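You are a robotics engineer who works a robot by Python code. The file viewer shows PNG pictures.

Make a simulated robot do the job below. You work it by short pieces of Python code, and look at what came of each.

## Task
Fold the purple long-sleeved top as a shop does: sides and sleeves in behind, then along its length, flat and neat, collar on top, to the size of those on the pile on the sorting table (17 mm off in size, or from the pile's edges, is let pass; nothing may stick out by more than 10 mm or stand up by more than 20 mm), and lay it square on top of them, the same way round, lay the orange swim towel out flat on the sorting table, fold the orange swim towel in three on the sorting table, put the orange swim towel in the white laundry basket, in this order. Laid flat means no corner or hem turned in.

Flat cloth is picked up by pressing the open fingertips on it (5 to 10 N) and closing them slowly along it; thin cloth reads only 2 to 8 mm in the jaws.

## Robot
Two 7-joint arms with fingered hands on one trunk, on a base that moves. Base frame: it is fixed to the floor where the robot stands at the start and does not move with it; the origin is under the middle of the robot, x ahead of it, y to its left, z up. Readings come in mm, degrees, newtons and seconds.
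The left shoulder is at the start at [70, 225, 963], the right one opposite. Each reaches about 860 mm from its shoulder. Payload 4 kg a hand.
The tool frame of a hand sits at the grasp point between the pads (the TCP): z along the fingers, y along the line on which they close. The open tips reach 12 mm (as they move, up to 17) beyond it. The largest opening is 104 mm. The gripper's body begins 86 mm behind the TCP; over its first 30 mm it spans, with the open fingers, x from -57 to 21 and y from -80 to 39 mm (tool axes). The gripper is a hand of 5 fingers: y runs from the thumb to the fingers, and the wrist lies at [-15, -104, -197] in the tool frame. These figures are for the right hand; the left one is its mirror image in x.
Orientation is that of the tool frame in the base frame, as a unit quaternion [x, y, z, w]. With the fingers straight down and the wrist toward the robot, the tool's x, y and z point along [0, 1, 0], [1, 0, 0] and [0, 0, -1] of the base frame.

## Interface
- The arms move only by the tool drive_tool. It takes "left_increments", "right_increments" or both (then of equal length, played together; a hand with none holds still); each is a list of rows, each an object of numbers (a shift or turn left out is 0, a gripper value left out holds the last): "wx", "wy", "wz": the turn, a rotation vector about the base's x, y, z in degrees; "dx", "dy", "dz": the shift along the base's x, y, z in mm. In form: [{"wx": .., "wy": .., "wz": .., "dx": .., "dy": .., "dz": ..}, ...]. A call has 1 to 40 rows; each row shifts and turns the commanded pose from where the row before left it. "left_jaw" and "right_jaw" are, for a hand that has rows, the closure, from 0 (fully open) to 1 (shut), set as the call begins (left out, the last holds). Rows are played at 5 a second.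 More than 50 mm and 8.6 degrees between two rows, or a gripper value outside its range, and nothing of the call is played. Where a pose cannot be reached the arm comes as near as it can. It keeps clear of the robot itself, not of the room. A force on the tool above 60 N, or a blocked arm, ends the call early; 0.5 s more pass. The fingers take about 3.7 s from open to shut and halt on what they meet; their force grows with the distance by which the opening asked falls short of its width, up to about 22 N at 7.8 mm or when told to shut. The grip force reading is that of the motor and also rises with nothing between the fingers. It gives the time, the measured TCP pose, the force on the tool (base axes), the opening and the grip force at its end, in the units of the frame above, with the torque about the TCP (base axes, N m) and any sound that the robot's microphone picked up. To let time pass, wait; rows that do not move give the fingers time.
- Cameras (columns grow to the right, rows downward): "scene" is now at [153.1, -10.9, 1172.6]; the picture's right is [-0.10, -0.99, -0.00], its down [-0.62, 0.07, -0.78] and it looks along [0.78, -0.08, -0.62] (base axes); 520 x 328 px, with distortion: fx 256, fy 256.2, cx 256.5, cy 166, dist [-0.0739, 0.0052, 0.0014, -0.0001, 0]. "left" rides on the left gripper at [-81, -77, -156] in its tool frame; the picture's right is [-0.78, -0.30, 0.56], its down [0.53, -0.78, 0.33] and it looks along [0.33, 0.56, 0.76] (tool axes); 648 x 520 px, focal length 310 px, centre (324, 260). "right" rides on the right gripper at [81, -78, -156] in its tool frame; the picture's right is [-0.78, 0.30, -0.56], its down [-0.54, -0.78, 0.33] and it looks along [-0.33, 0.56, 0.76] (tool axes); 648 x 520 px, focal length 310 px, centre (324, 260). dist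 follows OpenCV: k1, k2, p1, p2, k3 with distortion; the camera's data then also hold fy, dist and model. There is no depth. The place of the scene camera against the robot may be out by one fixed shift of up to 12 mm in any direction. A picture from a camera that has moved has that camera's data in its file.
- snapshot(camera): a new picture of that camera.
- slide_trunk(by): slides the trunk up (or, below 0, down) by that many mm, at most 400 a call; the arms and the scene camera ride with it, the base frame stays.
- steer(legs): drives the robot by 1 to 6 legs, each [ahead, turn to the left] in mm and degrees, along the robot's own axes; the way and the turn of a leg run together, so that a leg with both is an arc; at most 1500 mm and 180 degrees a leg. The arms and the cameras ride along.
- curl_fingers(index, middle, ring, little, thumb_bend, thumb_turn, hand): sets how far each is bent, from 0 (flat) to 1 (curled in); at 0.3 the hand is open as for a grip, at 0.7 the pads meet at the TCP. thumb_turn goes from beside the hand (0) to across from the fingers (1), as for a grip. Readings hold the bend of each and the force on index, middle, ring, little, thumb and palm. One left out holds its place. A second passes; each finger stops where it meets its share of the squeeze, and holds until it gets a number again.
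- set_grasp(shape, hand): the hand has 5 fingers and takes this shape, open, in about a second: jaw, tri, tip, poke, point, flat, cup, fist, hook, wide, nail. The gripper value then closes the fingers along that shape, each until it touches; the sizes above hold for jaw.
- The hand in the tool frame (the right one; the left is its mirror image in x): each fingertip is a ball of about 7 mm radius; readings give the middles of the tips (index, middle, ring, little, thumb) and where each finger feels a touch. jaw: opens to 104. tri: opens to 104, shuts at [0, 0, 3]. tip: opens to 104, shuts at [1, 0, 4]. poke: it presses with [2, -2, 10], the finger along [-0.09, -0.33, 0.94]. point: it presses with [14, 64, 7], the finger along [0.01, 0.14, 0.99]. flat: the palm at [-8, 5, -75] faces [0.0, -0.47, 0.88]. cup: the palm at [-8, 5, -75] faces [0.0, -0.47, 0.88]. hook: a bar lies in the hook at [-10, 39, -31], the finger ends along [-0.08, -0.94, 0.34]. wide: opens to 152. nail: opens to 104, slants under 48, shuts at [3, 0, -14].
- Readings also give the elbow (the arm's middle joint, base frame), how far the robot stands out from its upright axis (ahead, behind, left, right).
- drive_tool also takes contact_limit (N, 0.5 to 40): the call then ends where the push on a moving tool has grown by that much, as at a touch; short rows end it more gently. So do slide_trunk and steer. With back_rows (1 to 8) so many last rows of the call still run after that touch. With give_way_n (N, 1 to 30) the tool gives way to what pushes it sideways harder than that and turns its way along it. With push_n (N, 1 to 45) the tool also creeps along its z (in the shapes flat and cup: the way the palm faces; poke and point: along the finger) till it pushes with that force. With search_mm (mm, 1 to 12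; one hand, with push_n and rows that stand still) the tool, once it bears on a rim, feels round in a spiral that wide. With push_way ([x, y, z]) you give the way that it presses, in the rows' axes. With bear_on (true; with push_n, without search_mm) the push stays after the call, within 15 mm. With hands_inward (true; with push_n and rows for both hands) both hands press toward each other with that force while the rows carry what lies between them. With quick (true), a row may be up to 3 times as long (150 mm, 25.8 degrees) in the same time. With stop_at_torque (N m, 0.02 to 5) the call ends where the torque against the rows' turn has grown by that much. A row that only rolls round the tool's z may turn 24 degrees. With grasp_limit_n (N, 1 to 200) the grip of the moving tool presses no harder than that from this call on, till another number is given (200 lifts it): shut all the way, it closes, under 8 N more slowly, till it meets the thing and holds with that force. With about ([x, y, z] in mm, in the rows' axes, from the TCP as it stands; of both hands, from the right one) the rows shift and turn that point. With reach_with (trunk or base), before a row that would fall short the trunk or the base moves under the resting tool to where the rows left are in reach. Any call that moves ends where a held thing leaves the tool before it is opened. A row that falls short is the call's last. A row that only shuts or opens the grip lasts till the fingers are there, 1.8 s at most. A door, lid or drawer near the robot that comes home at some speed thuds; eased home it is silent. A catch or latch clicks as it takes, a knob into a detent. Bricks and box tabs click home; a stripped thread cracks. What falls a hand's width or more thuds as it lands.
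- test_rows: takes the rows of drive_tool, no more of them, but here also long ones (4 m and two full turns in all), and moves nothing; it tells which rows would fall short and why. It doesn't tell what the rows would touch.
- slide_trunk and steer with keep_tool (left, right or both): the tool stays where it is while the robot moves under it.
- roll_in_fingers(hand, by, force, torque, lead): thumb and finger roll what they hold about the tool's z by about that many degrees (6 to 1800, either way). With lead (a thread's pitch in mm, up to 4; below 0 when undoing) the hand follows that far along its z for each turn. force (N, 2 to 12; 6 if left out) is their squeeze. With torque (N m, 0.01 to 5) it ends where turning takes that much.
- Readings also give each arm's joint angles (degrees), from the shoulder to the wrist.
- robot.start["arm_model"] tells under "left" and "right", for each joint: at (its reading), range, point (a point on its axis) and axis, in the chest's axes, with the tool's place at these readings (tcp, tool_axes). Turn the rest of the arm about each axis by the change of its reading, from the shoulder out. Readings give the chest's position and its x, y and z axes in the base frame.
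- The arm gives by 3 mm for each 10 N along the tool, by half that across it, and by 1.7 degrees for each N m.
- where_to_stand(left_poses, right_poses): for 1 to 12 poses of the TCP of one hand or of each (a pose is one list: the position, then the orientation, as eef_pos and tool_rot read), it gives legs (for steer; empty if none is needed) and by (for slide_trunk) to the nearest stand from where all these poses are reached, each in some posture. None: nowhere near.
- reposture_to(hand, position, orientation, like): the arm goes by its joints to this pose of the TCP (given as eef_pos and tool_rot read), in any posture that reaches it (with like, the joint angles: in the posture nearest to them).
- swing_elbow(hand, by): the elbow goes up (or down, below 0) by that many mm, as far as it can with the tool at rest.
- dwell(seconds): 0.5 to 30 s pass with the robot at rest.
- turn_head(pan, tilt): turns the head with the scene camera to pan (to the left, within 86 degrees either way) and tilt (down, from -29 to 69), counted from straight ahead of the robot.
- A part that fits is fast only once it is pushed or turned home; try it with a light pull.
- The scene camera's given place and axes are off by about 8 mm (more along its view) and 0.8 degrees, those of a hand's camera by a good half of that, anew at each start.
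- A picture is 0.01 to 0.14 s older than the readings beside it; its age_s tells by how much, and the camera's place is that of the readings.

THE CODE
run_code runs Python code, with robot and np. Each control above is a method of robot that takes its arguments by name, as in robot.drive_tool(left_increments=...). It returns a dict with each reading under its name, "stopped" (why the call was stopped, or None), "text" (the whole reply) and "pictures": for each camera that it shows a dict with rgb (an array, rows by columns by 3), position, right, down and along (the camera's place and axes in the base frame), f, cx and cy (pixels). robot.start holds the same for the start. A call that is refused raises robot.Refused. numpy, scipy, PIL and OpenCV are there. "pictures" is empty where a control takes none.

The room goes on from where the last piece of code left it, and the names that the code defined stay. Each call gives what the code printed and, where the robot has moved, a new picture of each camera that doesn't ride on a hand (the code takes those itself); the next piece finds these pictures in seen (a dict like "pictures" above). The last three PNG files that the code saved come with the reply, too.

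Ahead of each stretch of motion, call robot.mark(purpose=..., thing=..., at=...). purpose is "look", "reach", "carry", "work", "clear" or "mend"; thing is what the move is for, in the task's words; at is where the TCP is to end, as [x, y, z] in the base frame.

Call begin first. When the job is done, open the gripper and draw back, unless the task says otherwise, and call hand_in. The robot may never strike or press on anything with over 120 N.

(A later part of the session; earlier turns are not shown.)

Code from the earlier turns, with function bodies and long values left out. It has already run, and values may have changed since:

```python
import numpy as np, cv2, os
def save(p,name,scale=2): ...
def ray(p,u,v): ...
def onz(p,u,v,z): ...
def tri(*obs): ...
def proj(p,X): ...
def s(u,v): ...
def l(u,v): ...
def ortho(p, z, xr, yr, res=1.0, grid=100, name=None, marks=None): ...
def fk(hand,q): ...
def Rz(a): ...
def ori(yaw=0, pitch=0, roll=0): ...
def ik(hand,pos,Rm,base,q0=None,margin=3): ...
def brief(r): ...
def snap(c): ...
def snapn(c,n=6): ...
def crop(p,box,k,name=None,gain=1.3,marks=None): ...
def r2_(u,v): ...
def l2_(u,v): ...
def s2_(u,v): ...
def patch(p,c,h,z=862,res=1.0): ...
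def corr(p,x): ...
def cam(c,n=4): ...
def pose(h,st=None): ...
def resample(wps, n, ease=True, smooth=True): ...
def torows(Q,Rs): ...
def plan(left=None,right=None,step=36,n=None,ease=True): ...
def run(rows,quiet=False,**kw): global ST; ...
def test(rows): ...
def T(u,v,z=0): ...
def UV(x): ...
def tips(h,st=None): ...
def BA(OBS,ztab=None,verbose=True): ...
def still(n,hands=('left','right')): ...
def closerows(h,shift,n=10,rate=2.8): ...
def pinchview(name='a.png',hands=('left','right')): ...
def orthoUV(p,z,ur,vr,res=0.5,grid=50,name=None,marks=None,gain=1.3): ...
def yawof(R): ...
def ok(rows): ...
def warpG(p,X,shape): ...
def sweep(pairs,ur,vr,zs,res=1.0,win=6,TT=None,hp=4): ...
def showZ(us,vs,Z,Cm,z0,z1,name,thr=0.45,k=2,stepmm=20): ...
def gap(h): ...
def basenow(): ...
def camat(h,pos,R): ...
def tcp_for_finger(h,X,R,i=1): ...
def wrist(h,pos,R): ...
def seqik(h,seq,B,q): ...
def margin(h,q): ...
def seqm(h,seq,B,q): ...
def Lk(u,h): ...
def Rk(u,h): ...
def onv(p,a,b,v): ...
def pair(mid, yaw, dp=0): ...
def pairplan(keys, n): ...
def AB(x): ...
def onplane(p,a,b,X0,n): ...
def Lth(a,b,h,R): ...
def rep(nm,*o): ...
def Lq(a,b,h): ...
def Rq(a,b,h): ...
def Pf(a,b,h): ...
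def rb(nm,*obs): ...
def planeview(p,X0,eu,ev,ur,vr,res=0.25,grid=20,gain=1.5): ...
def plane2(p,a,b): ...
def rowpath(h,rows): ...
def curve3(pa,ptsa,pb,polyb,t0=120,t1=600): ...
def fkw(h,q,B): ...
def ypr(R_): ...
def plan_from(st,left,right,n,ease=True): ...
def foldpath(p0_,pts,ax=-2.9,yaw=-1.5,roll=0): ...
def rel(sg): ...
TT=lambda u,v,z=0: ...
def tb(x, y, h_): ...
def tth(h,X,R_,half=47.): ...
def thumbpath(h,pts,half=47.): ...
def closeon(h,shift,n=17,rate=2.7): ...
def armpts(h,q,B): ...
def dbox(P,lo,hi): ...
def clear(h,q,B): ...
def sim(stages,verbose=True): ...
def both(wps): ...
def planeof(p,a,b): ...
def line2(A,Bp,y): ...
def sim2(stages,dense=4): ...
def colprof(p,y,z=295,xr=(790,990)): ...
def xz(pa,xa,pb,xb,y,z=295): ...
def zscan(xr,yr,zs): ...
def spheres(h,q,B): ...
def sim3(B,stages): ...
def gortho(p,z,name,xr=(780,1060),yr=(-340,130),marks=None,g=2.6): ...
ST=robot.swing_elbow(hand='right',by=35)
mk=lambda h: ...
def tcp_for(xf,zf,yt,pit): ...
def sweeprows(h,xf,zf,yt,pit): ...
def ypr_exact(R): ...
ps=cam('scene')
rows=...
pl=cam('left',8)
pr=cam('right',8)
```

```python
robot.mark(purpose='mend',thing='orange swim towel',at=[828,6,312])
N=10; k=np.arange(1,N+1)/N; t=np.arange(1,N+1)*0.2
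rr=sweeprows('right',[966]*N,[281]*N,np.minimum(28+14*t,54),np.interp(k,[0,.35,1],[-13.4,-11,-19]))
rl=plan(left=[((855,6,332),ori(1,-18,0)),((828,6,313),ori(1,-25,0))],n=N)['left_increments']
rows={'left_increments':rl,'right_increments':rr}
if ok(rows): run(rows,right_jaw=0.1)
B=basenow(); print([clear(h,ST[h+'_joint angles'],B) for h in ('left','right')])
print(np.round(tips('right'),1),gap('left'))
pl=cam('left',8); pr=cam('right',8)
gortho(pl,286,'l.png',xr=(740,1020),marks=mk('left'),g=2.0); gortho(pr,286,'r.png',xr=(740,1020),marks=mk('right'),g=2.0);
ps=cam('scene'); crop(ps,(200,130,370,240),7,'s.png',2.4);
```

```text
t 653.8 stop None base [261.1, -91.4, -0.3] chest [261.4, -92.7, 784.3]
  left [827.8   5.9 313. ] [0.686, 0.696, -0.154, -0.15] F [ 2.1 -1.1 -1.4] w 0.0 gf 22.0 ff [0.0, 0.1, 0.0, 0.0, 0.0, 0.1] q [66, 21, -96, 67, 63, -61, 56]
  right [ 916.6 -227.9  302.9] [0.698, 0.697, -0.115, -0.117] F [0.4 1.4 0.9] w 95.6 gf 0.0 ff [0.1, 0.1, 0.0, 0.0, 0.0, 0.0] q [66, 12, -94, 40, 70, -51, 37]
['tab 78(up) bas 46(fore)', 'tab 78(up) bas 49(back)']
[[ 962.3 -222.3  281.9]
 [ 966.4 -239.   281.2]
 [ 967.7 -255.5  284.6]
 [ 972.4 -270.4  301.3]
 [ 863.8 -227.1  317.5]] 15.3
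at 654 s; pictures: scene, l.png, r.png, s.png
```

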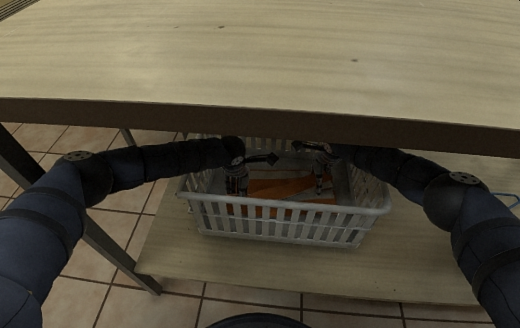

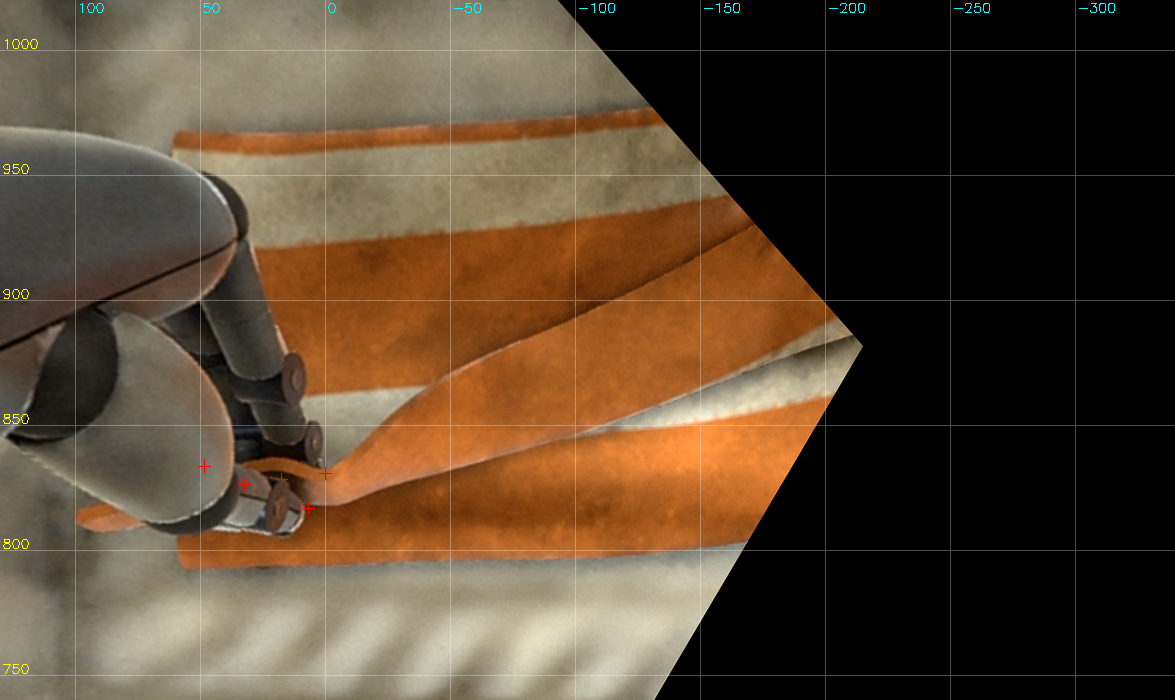

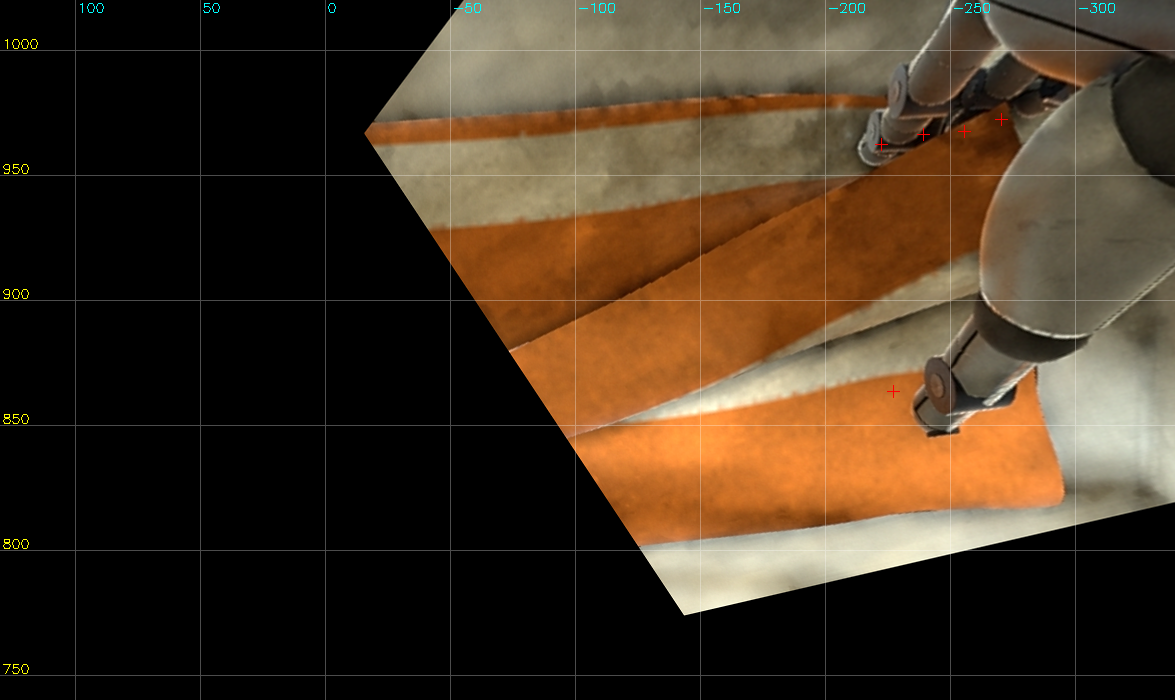

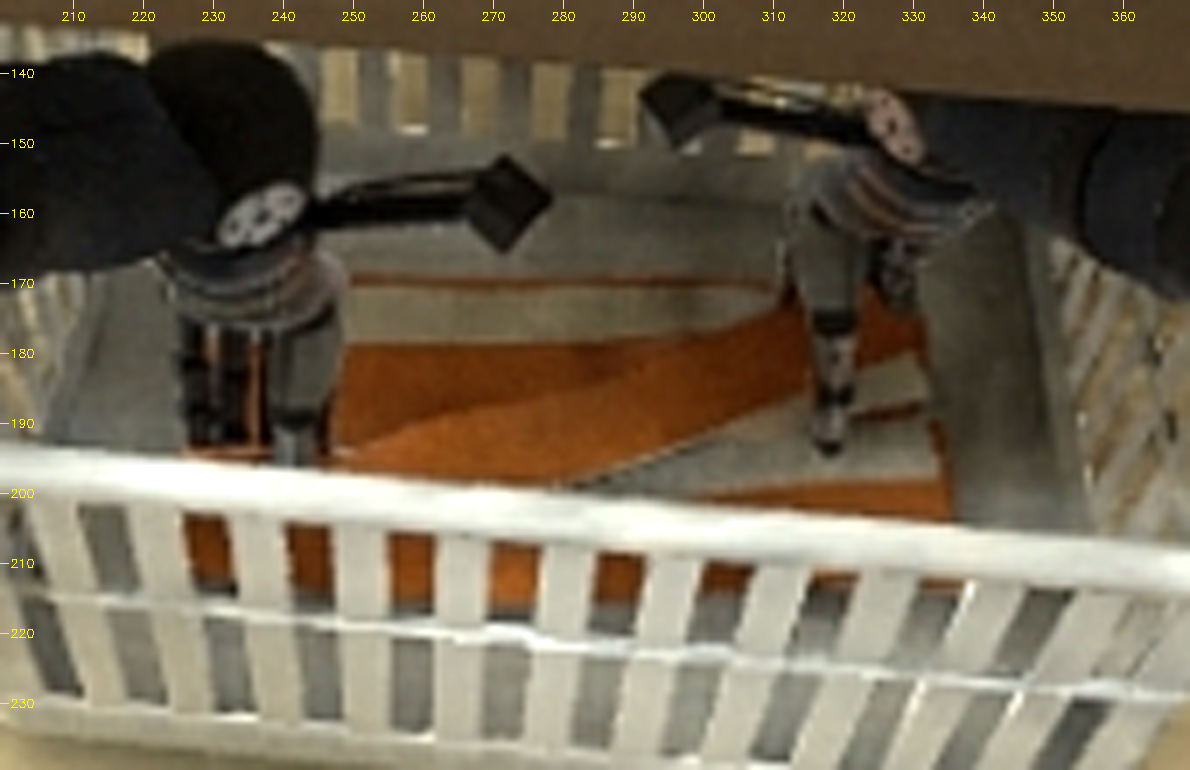

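```python
robot.mark(purpose='mend',thing='orange swim towel',at=[855,-229,315])
N=12; k=np.arange(1,N+1)/N; t=np.arange(1,N+1)*0.2
rr=sweeprows('right',np.interp(k,[0,.17,1],[966,962,880]),np.interp(k,[0,.17,.5,1],[281.5,294,299,299]),np.maximum(54-14*t,28),np.interp(k,[0,1],[-18.9,-28]))
rl=[{'dx':13/N,'dz':-2/N}]*N
rows={'left_increments':rl,'right_increments':rr}
if ok(rows): run(rows,right_jaw=0.6)
B=basenow(); print([clear(h,ST[h+'_joint angles'],B) for h in ('left','right')])
print(np.round(tips('right'),1),gap('left'))
pl=cam('left',8); pr=cam('right',8)
gortho(pl,286,'l.png',xr=(740,1020),marks=mk('left'),g=2.0); gortho(pr,286,'r.png',xr=(740,1020),marks=mk('right'),g=2.0);
ps=cam('scene'); crop(ps,(200,130,370,240),7,'s.png',2.4);
```

```text
t 656.6 stop None base [261.1, -91.4, -0.3] chest [261.4, -92.8, 784.2]
  left [841.5   5.7 310.6] [0.686, 0.696, -0.154, -0.15] F [ 1.3 -1.7 -0.9] w 0.0 gf 21.9 ff [0.1, 0.0, 0.1, 0.0, 0.0, 0.1] q [66, 19, -95, 63, 64, -61, 53]
  right [ 857.2 -228.4  315.8] [0.688, 0.685, -0.172, -0.168] F [2.2 0.9 2. ] w 41.8 gf 0.1 ff [0.0, 0.1, 0.1, 0.0, 0.0, 0.0] q [68, 19, -96, 55, 72, -61, 43]
['tab 79(up) bas 46(fore)', 'tab 74(up) bas 56(back)']
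[[ 879.8 -222.5  299.3]
 [ 880.4 -239.4  298.9]
 [ 881.2 -256.1  301.9]
 [ 890.4 -271.1  312.5]
 [ 830.5 -228.   326.9]] 15.3
at 657 s; pictures: scene, l.png, r.png, s.png
```

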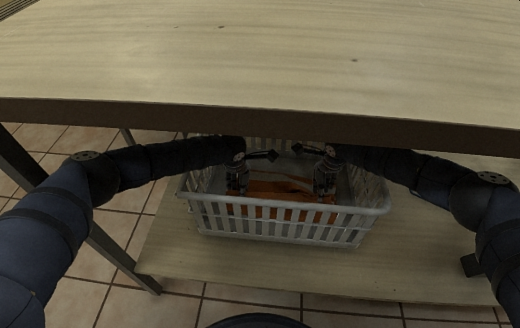

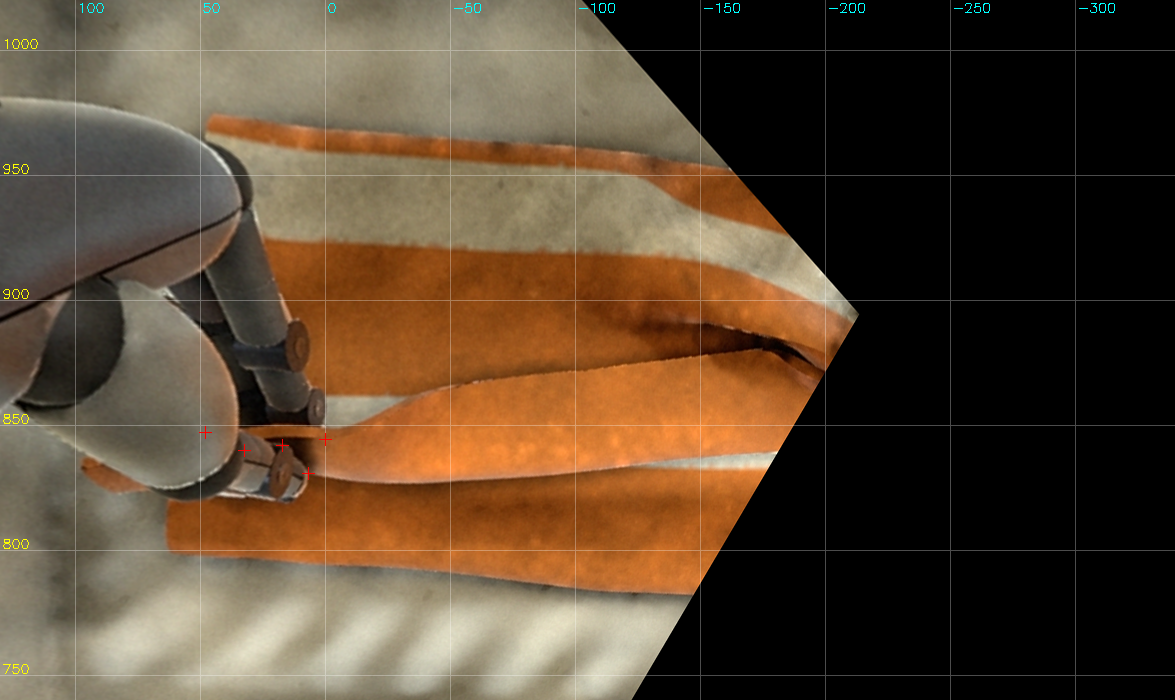

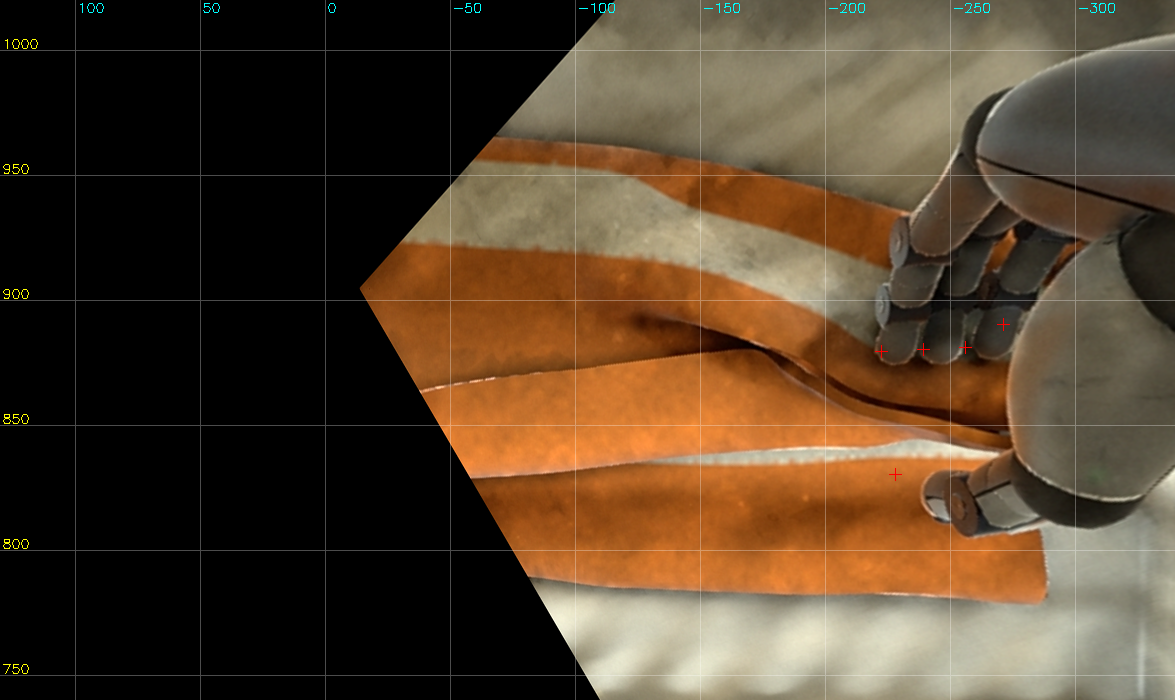

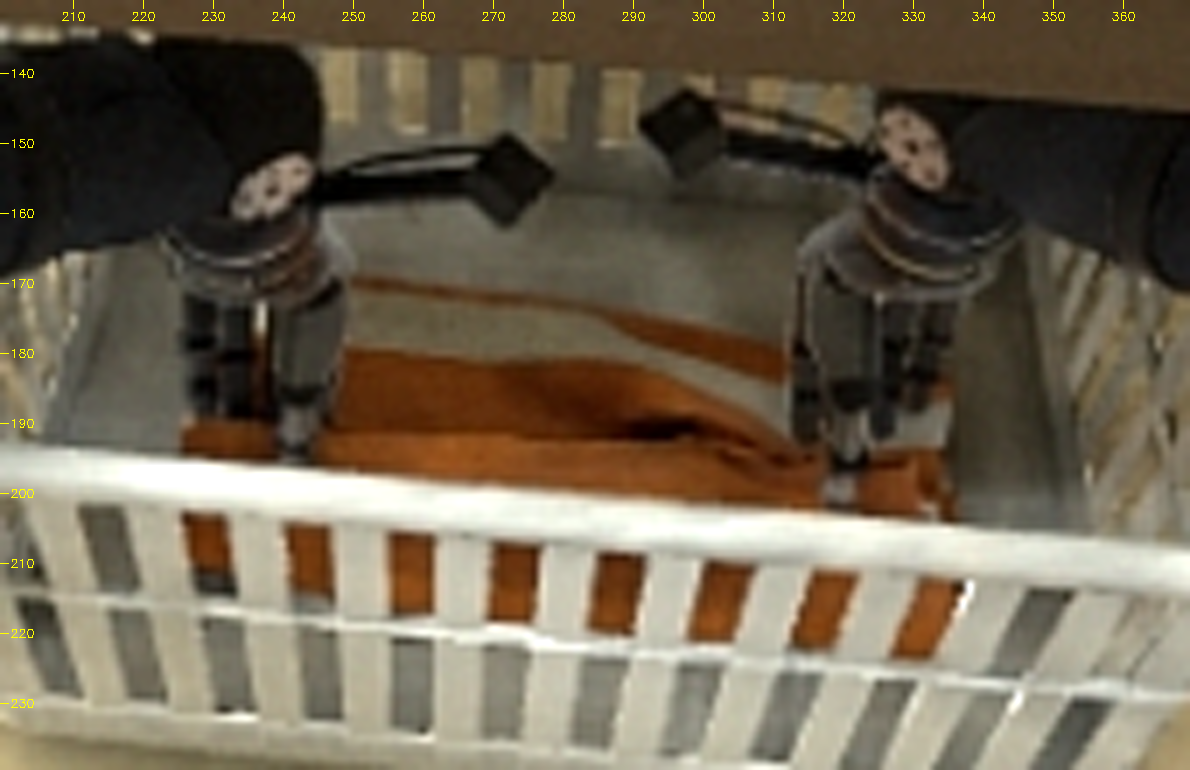

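```python
robot.mark(purpose='mend',thing='orange swim towel',at=[895,-229,313])
N=9; k=np.arange(1,N+1)/N; t=np.arange(1,N+1)*0.2
rr=sweeprows('right',np.interp(k,[0,.15,1],[880,883,932]),np.interp(k,[0,.25,1],[299,293,291]),np.minimum(28+14*t,43.5),np.interp(k,[0,1],[-27.8,-25]))
rows={'right_increments':rr}
if ok(rows): run(rows,right_jaw=0.3)
print(np.round(tips('right'),1),gap('left'))
pl=cam('left',8); pr=cam('right',8)
gortho(pl,286,'l.png',xr=(740,1020),marks=mk('left'),g=2.0); gortho(pr,286,'r.png',xr=(740,1020),marks=mk('right'),g=2.0);
ps=cam('scene'); crop(ps,(200,130,370,240),7,'s.png',2.4);
```

```text
t 658.9 stop None base [261.1, -91.4, -0.3] chest [261.4, -92.8, 784.2]
  left [841.5   6.  310.4] [0.686, 0.696, -0.154, -0.15] F [ 1.2 -1.6 -0.9] w 0.0 gf 22.4 ff [0.1, 0.0, 0.0, 0.0, 0.0, 0.0] q [66, 19, -95, 63, 64, -61, 53]
  right [ 894.4 -228.2  314.1] [0.691, 0.689, -0.155, -0.156] F [ 1.3 -0.6  2.5] w 73.8 gf 0.1 ff [0.0, 0.1, 0.0, 0.0, 0.0, 0.0] q [67, 13, -93, 42, 73, -58, 35]
[[ 931.9 -222.2  291.2]
 [ 931.9 -239.4  292.1]
 [ 933.  -256.7  294.1]
 [ 937.7 -269.7  307.8]
 [ 853.2 -228.7  330.8]] 15.3
at 659 s; pictures: scene, l.png, r.png, s.png
```

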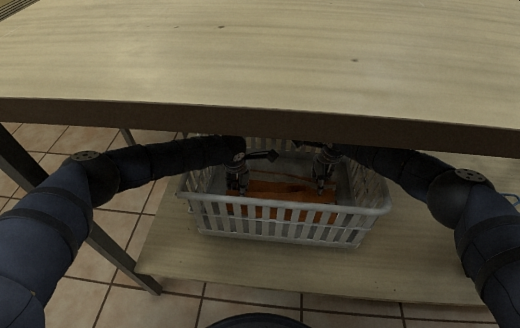

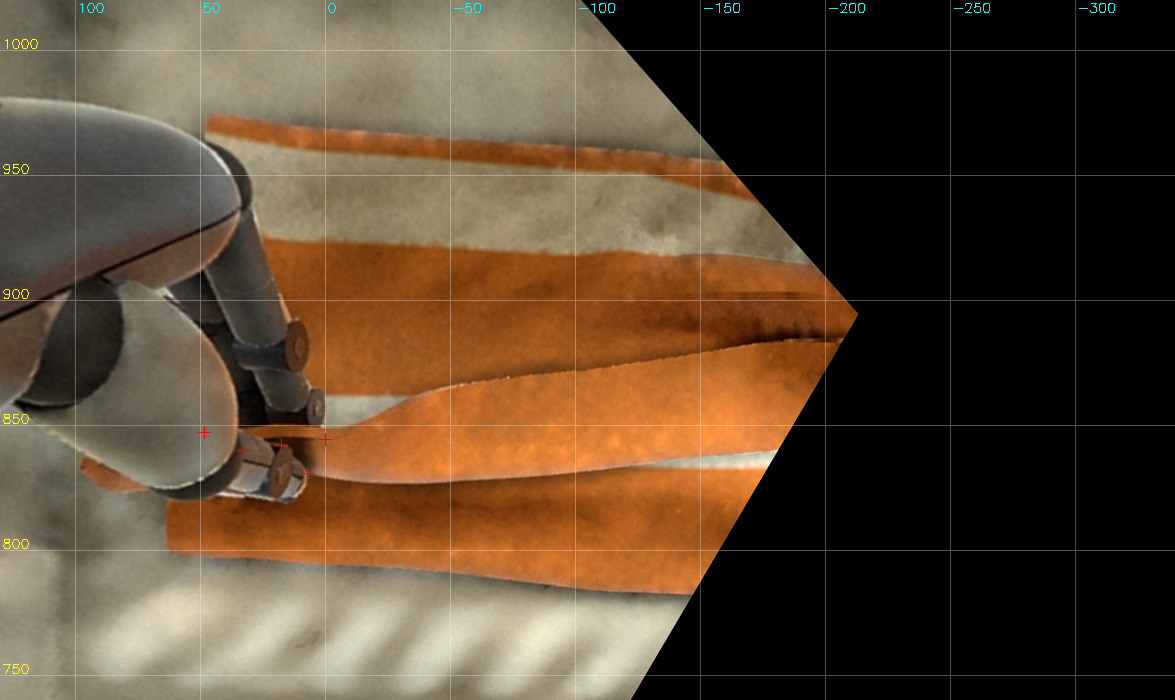

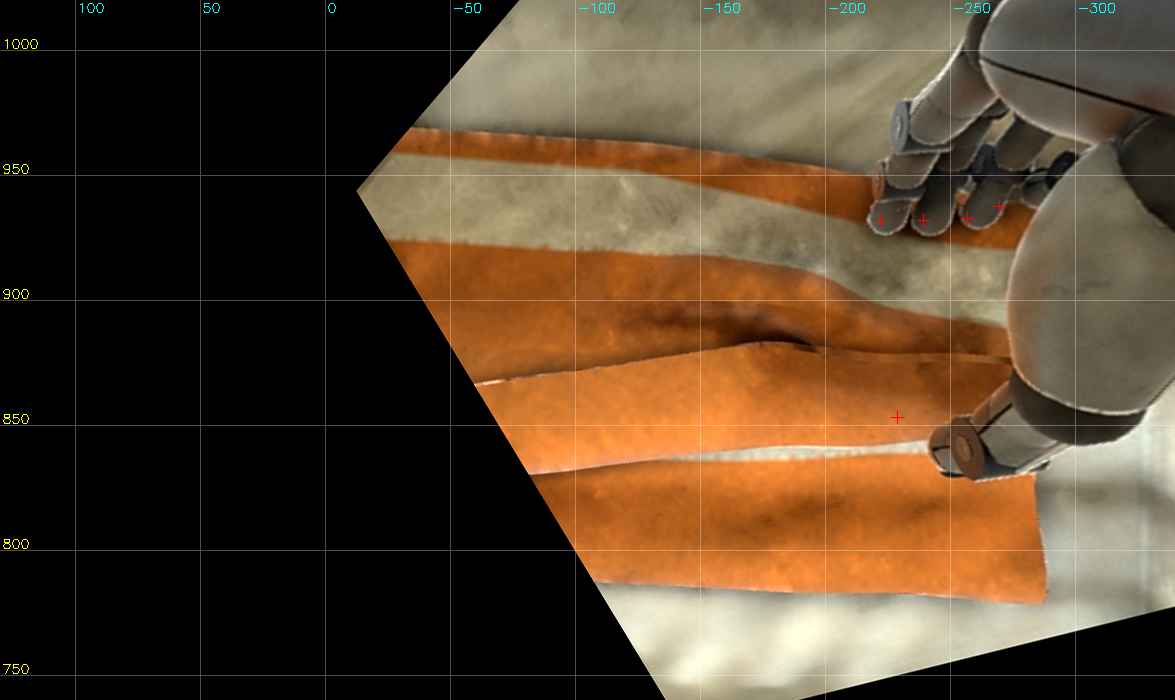

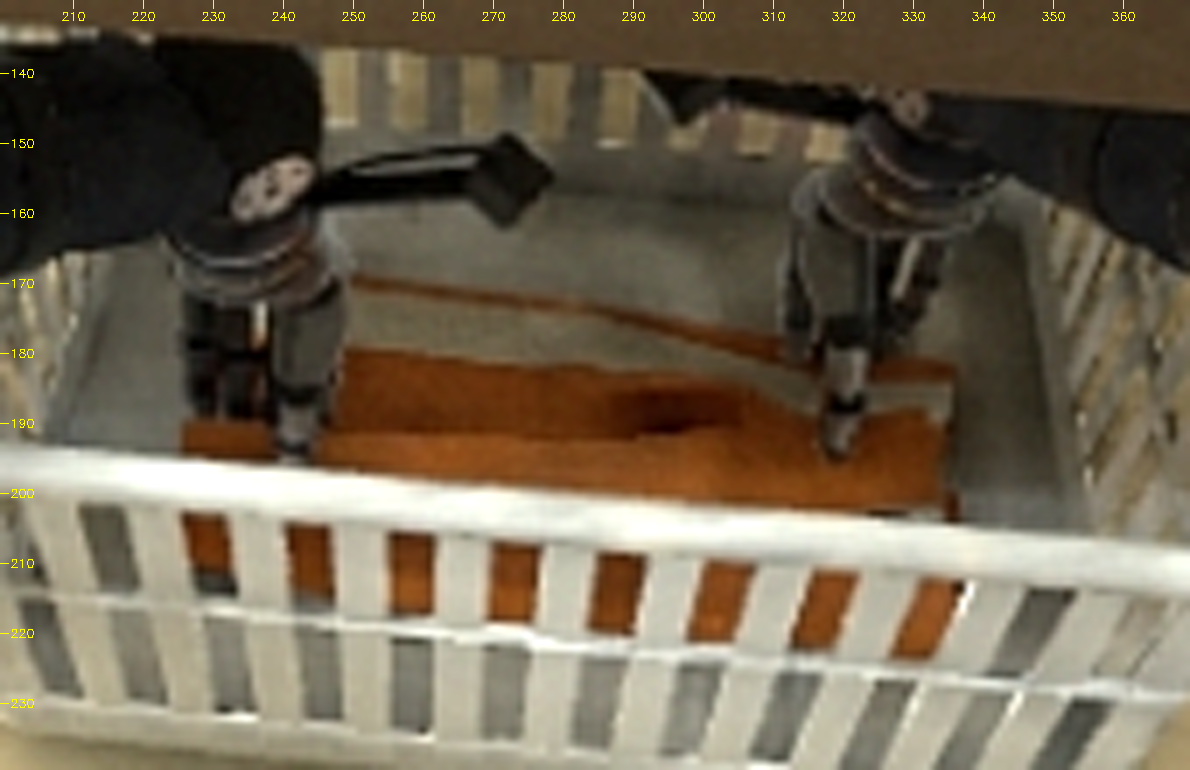

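```python
robot.mark(purpose='mend',thing='orange swim towel',at=[930,-229,316])
rr=sweeprows('right',[932,935,941,948,954],[288,286,285.5,285.5,285.5],[43.5]*5,[-25.3,-25,-24.5,-24,-23.5])
rows={'right_increments':rr}
if ok(rows): run(rows,quiet=True)
N=9; k=np.arange(1,N+1)/N; t=np.arange(1,N+1)*0.2
rr=sweeprows('right',np.interp(k,[0,.25,1],[954,954,944]),np.interp(k,[0,.3,1],[286,303,307]),np.maximum(43.5-14*t,17.5),np.interp(k,[0,1],[-23.5,-19]))
rows={'right_increments':rr}
if ok(rows): run(rows,right_jaw=0.8)
print(np.round(tips('right'),1),gap('left'))
pl=cam('left',8); pr=cam('right',8)
gortho(pl,286,'l.png',xr=(740,1020),marks=mk('left'),g=2.0); gortho(pr,286,'r.png',xr=(740,1020),marks=mk('right'),g=2.0);
ps=cam('scene'); crop(ps,(200,130,370,240),7,'s.png',2.4);
```

```text
t 662.5 stop None base [261.1, -91.4, -0.3] chest [261.4, -92.8, 784.2]
  left [841.5   5.9 310.5] [0.686, 0.696, -0.154, -0.15] F [ 1.2 -1.7 -1. ] w 0.0 gf 22.3 ff [0.0, 0.0, 0.1, 0.0, 0.1, 0.0] q [66, 19, -95, 63, 64, -61, 53]
  right [ 928.5 -228.7  316.6] [0.698, 0.696, -0.118, -0.117] F [1.  1.5 1.9] w 19.6 gf 0.0 ff [0.1, 0.1, 0.0, 0.0, 0.0, 0.0] q [67, 11, -92, 37, 70, -53, 34]
[[ 943.9 -222.2  307.3]
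 [ 945.  -239.5  307. ]
 [ 944.8 -257.4  310. ]
 [ 950.8 -271.6  321.4]
 [ 910.5 -227.9  320.1]] 15.3
at 663 s; pictures: scene, l.png, r.png, s.png
```

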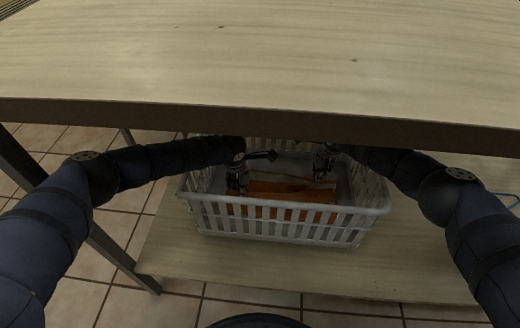

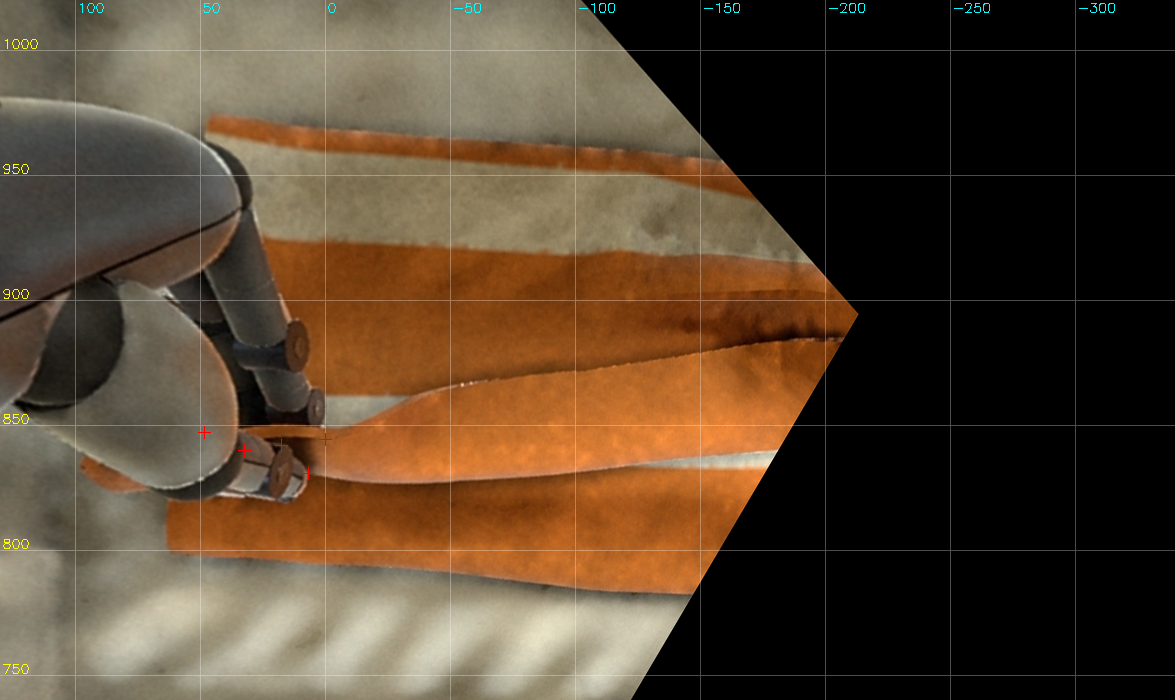

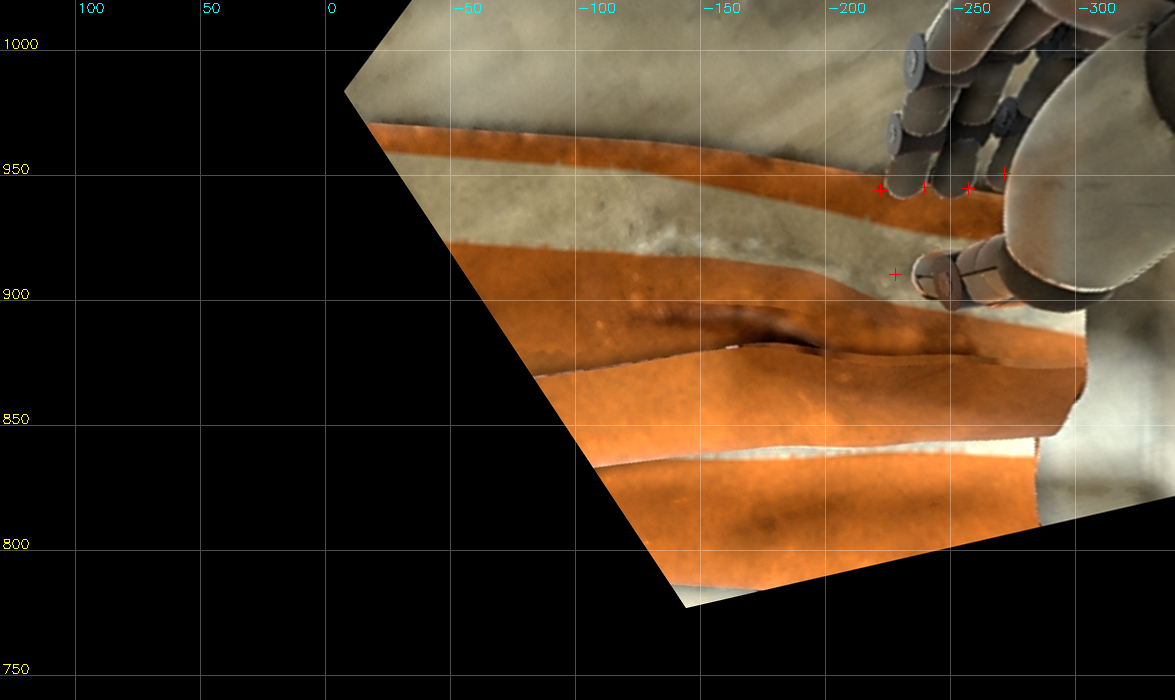

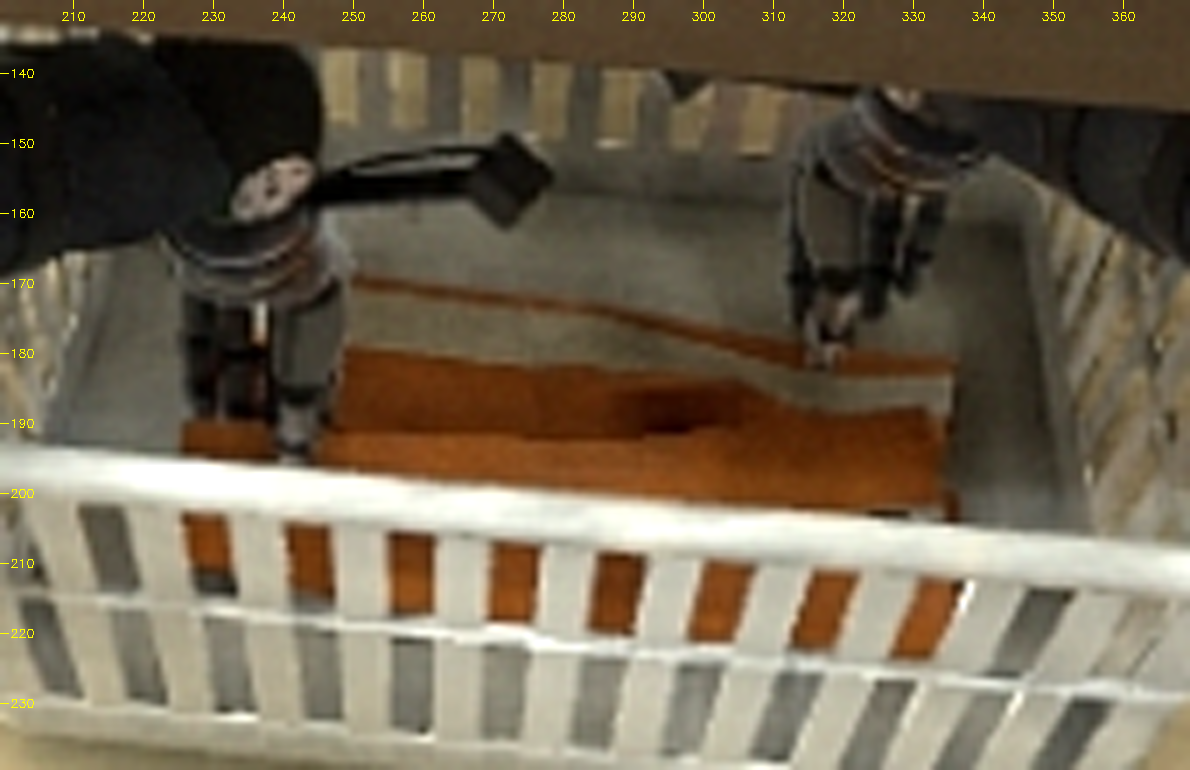

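```python
robot.mark(purpose='mend',thing='orange swim towel',at=[894,-229,289])
N=10; k=np.arange(1,N+1)/N; t=np.arange(1,N+1)*0.2
rr=sweeprows('right',np.interp(k,[0,.6,1],[944,928,928]),np.interp(k,[0,.6,1],[307,305,281]),np.minimum(17.5+14*t,34),np.interp(k,[0,.6,1],[-19,-10,-5.8]))
rows={'right_increments':rr}
if ok(rows):
    run(rows,right_jaw=0.48,quiet=True); print(np.round(tips('right'),1))
    N=9; k=np.arange(1,N+1)/N; t=np.arange(1,N+1)*0.2
    yt=np.minimum(34+14*t,59)
    rr=sweeprows('right',894+yt,[281]*N,yt,-np.degrees(np.arcsin(6.9/(2*yt))))
    rows={'right_increments':rr}
    if ST['stopped'] is None and ok(rows): run(rows,right_jaw=0.0)
B=basenow(); print([clear(h,ST[h+'_joint angles'],B) for h in ('left','right')])
print(np.round(tips('right'),1),gap('left'))
pl=cam('left',8); pr=cam('right',8)
gortho(pl,286,'l.png',xr=(740,1020),marks=mk('left'),g=2.0); gortho(pr,286,'r.png',xr=(740,1020),marks=mk('right'),g=2.0);
ps=cam('scene'); crop(ps,(200,130,370,240),7,'s.png',2.4);
```

```text
[[ 926.9 -221.3  281.4]
 [ 927.9 -238.8  281.5]
 [ 929.2 -255.6  285.3]
 [ 930.9 -270.7  298. ]
 [ 859.4 -228.3  289.1]]
t 666.9 stop None base [261.1, -91.4, -0.3] chest [261.4, -92.8, 784.1]
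  left [841.4   5.9 310.5] [0.686, 0.696, -0.154, -0.15] F [ 0.9 -1.4 -1.1] w 0.0 gf 22.0 ff [0.1, 0.1, 0.0, 0.0, 0.0, 0.0] q [66, 19, -95, 63, 64, -61, 53]
  right [ 894.9 -228.5  288.5] [0.707, 0.706, -0.02, -0.021] F [2.5 2.  2.5] w 96.0 gf 0.1 ff [0.0, 0.0, 0.0, 0.0, 0.0, 0.0] q [63, 24, -100, 66, 38, -44, 71]
['tab 79(up) bas 46(fore)', 'tab 89(up) bas 8(fore)']
[[ 954.5 -222.8  283. ]
 [ 953.9 -239.6  280.8]
 [ 953.4 -256.5  284.8]
 [ 952.9 -272.1  303.7]
 [ 835.  -228.4  291.8]] 15.3
at 668 s; pictures: scene, l.png, r.png, s.png
```

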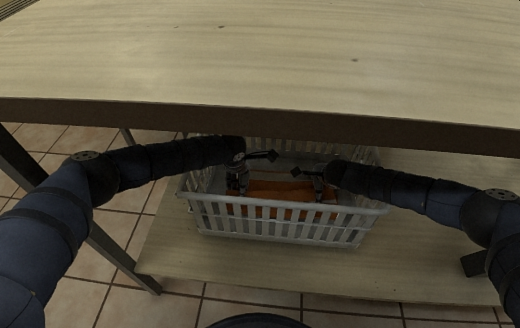

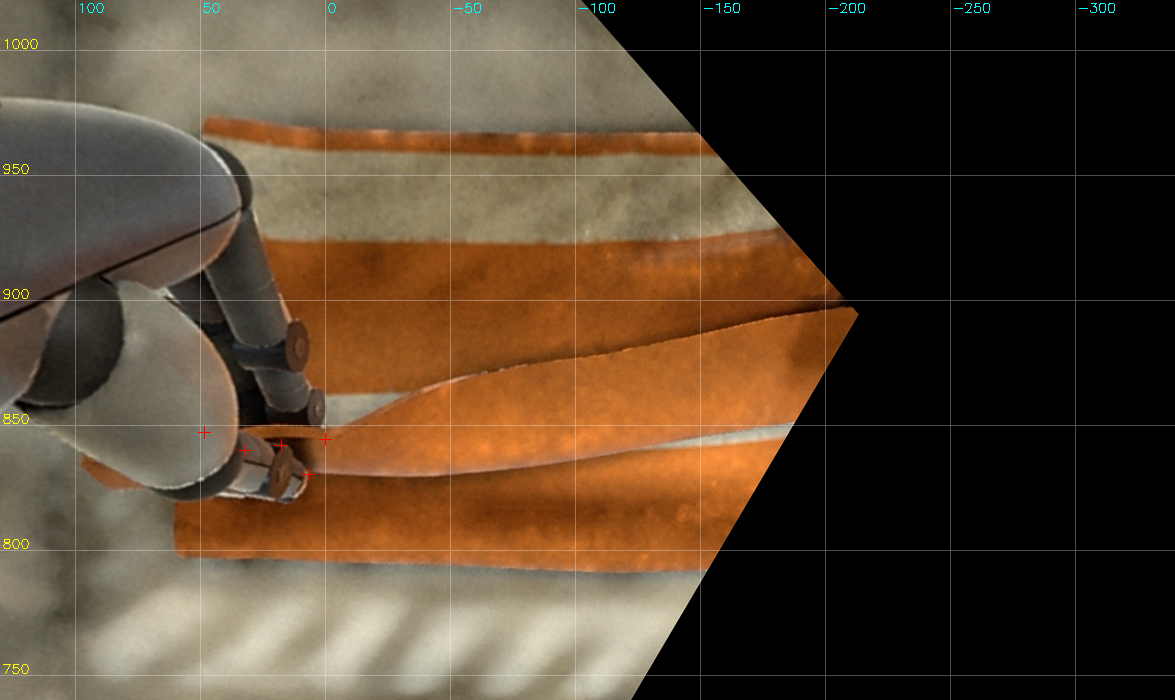

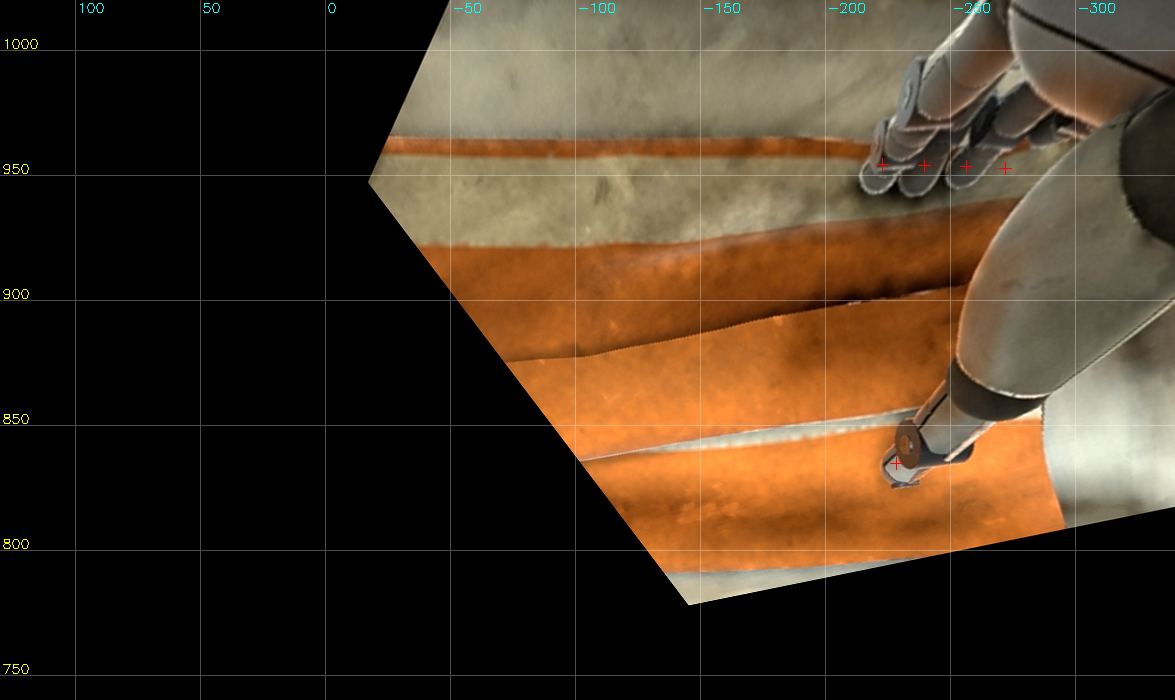

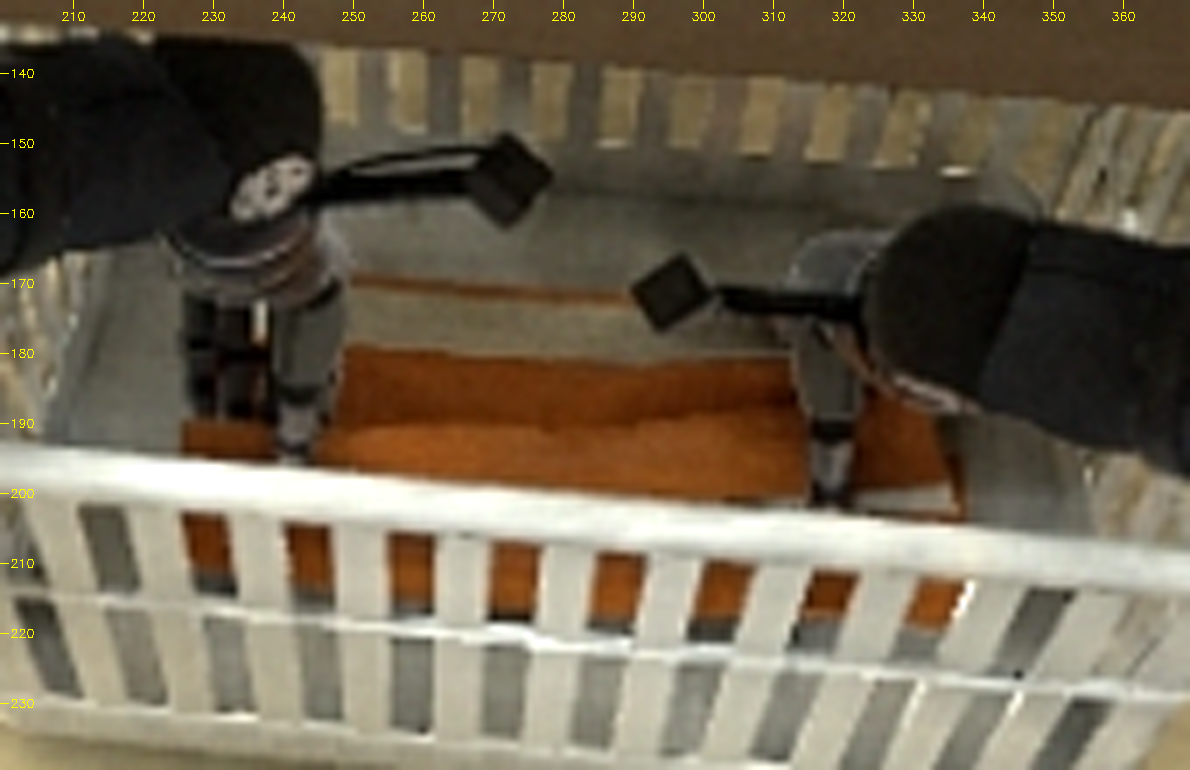

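```python
robot.mark(purpose='mend',thing='orange swim towel',at=[893,-229,289])
N=16; k=np.arange(1,N+1)/N; t=np.arange(1,N+1)*0.2
yt=np.maximum(59-14*t,19.5)
rr=sweeprows('right',np.interp(k,[0,.15,1],[954,954,952.5]),np.interp(k,[0,.15,.8,1],[281.5,297,299,281]),yt,np.interp(k,[0,.5,1],[-3.4,-11,-9]))
rows={'right_increments':rr}
if ok(rows):
    run(rows,right_jaw=0.76,quiet=True); print(np.round(tips('right'),1),ST['stopped'])
    pr=cam('right',6); gortho(pr,286,'l.png',xr=(740,1020),marks=mk('right'),g=2.0)
    N=14; k=np.arange(1,N+1)/N; t=np.arange(1,N+1)*0.2
    yt=np.minimum(19.5+14*t,59)
    rr=sweeprows('right',[952.5]*N,[281]*N,yt,-np.degrees(np.arcsin(6.2/(2*yt))))
    rows={'right_increments':rr,'left_increments':[{'dx':-10/N}]*N}
    if ST['stopped'] is None and ok(rows): run(rows,right_jaw=0.0)
B=basenow(); print([clear(h,ST[h+'_joint angles'],B) for h in ('left','right')])
print(np.round(tips('right'),1),gap('left'))
pl=cam('left',8); pr=cam('right',8)
gortho(pl,286,'s.png',xr=(740,1020),marks=mk('left'),g=2.0); gortho(pr,286,'r.png',xr=(740,1020),marks=mk('right'),g=2.0);
```

```text
[[ 951.8 -222.2  282.6]
 [ 953.  -239.5  281.5]
 [ 953.8 -257.4  285.4]
 [ 957.2 -271.1  297.3]
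 [ 912.9 -228.2  288.8]] None
t 674.9 stop None base [261.1, -91.4, -0.3] chest [261.4, -92.8, 784.9]
  left [831.8   5.5 310.1] [0.686, 0.696, -0.154, -0.15] F [ 1.5 -1.2  0.4] w 0.0 gf 21.7 ff [0.1, 0.1, 0.1, 0.0, 0.0, 0.1] q [66, 20, -96, 66, 64, -60, 56]
  right [ 895.1 -228.5  288.3] [0.706, 0.707, -0.016, -0.017] F [3.5 0.3 1.3] w 104.0 gf 0.1 ff [0.0, 0.1, 0.0, 0.0, 0.1, 0.1] q [64, 24, -101, 66, 37, -43, 72]
['tab 78(up) bas 46(fore)', 'tab 87(up) bas 7(fore)']
[[ 953.3 -222.8  282.2]
 [ 954.7 -240.1  281.7]
 [ 954.4 -254.9  284.5]
 [ 953.4 -270.8  305.3]
 [ 836.3 -229.1  289.5]] 15.3
at 675 s; pictures: scene, l.png, s.png, r.png
```

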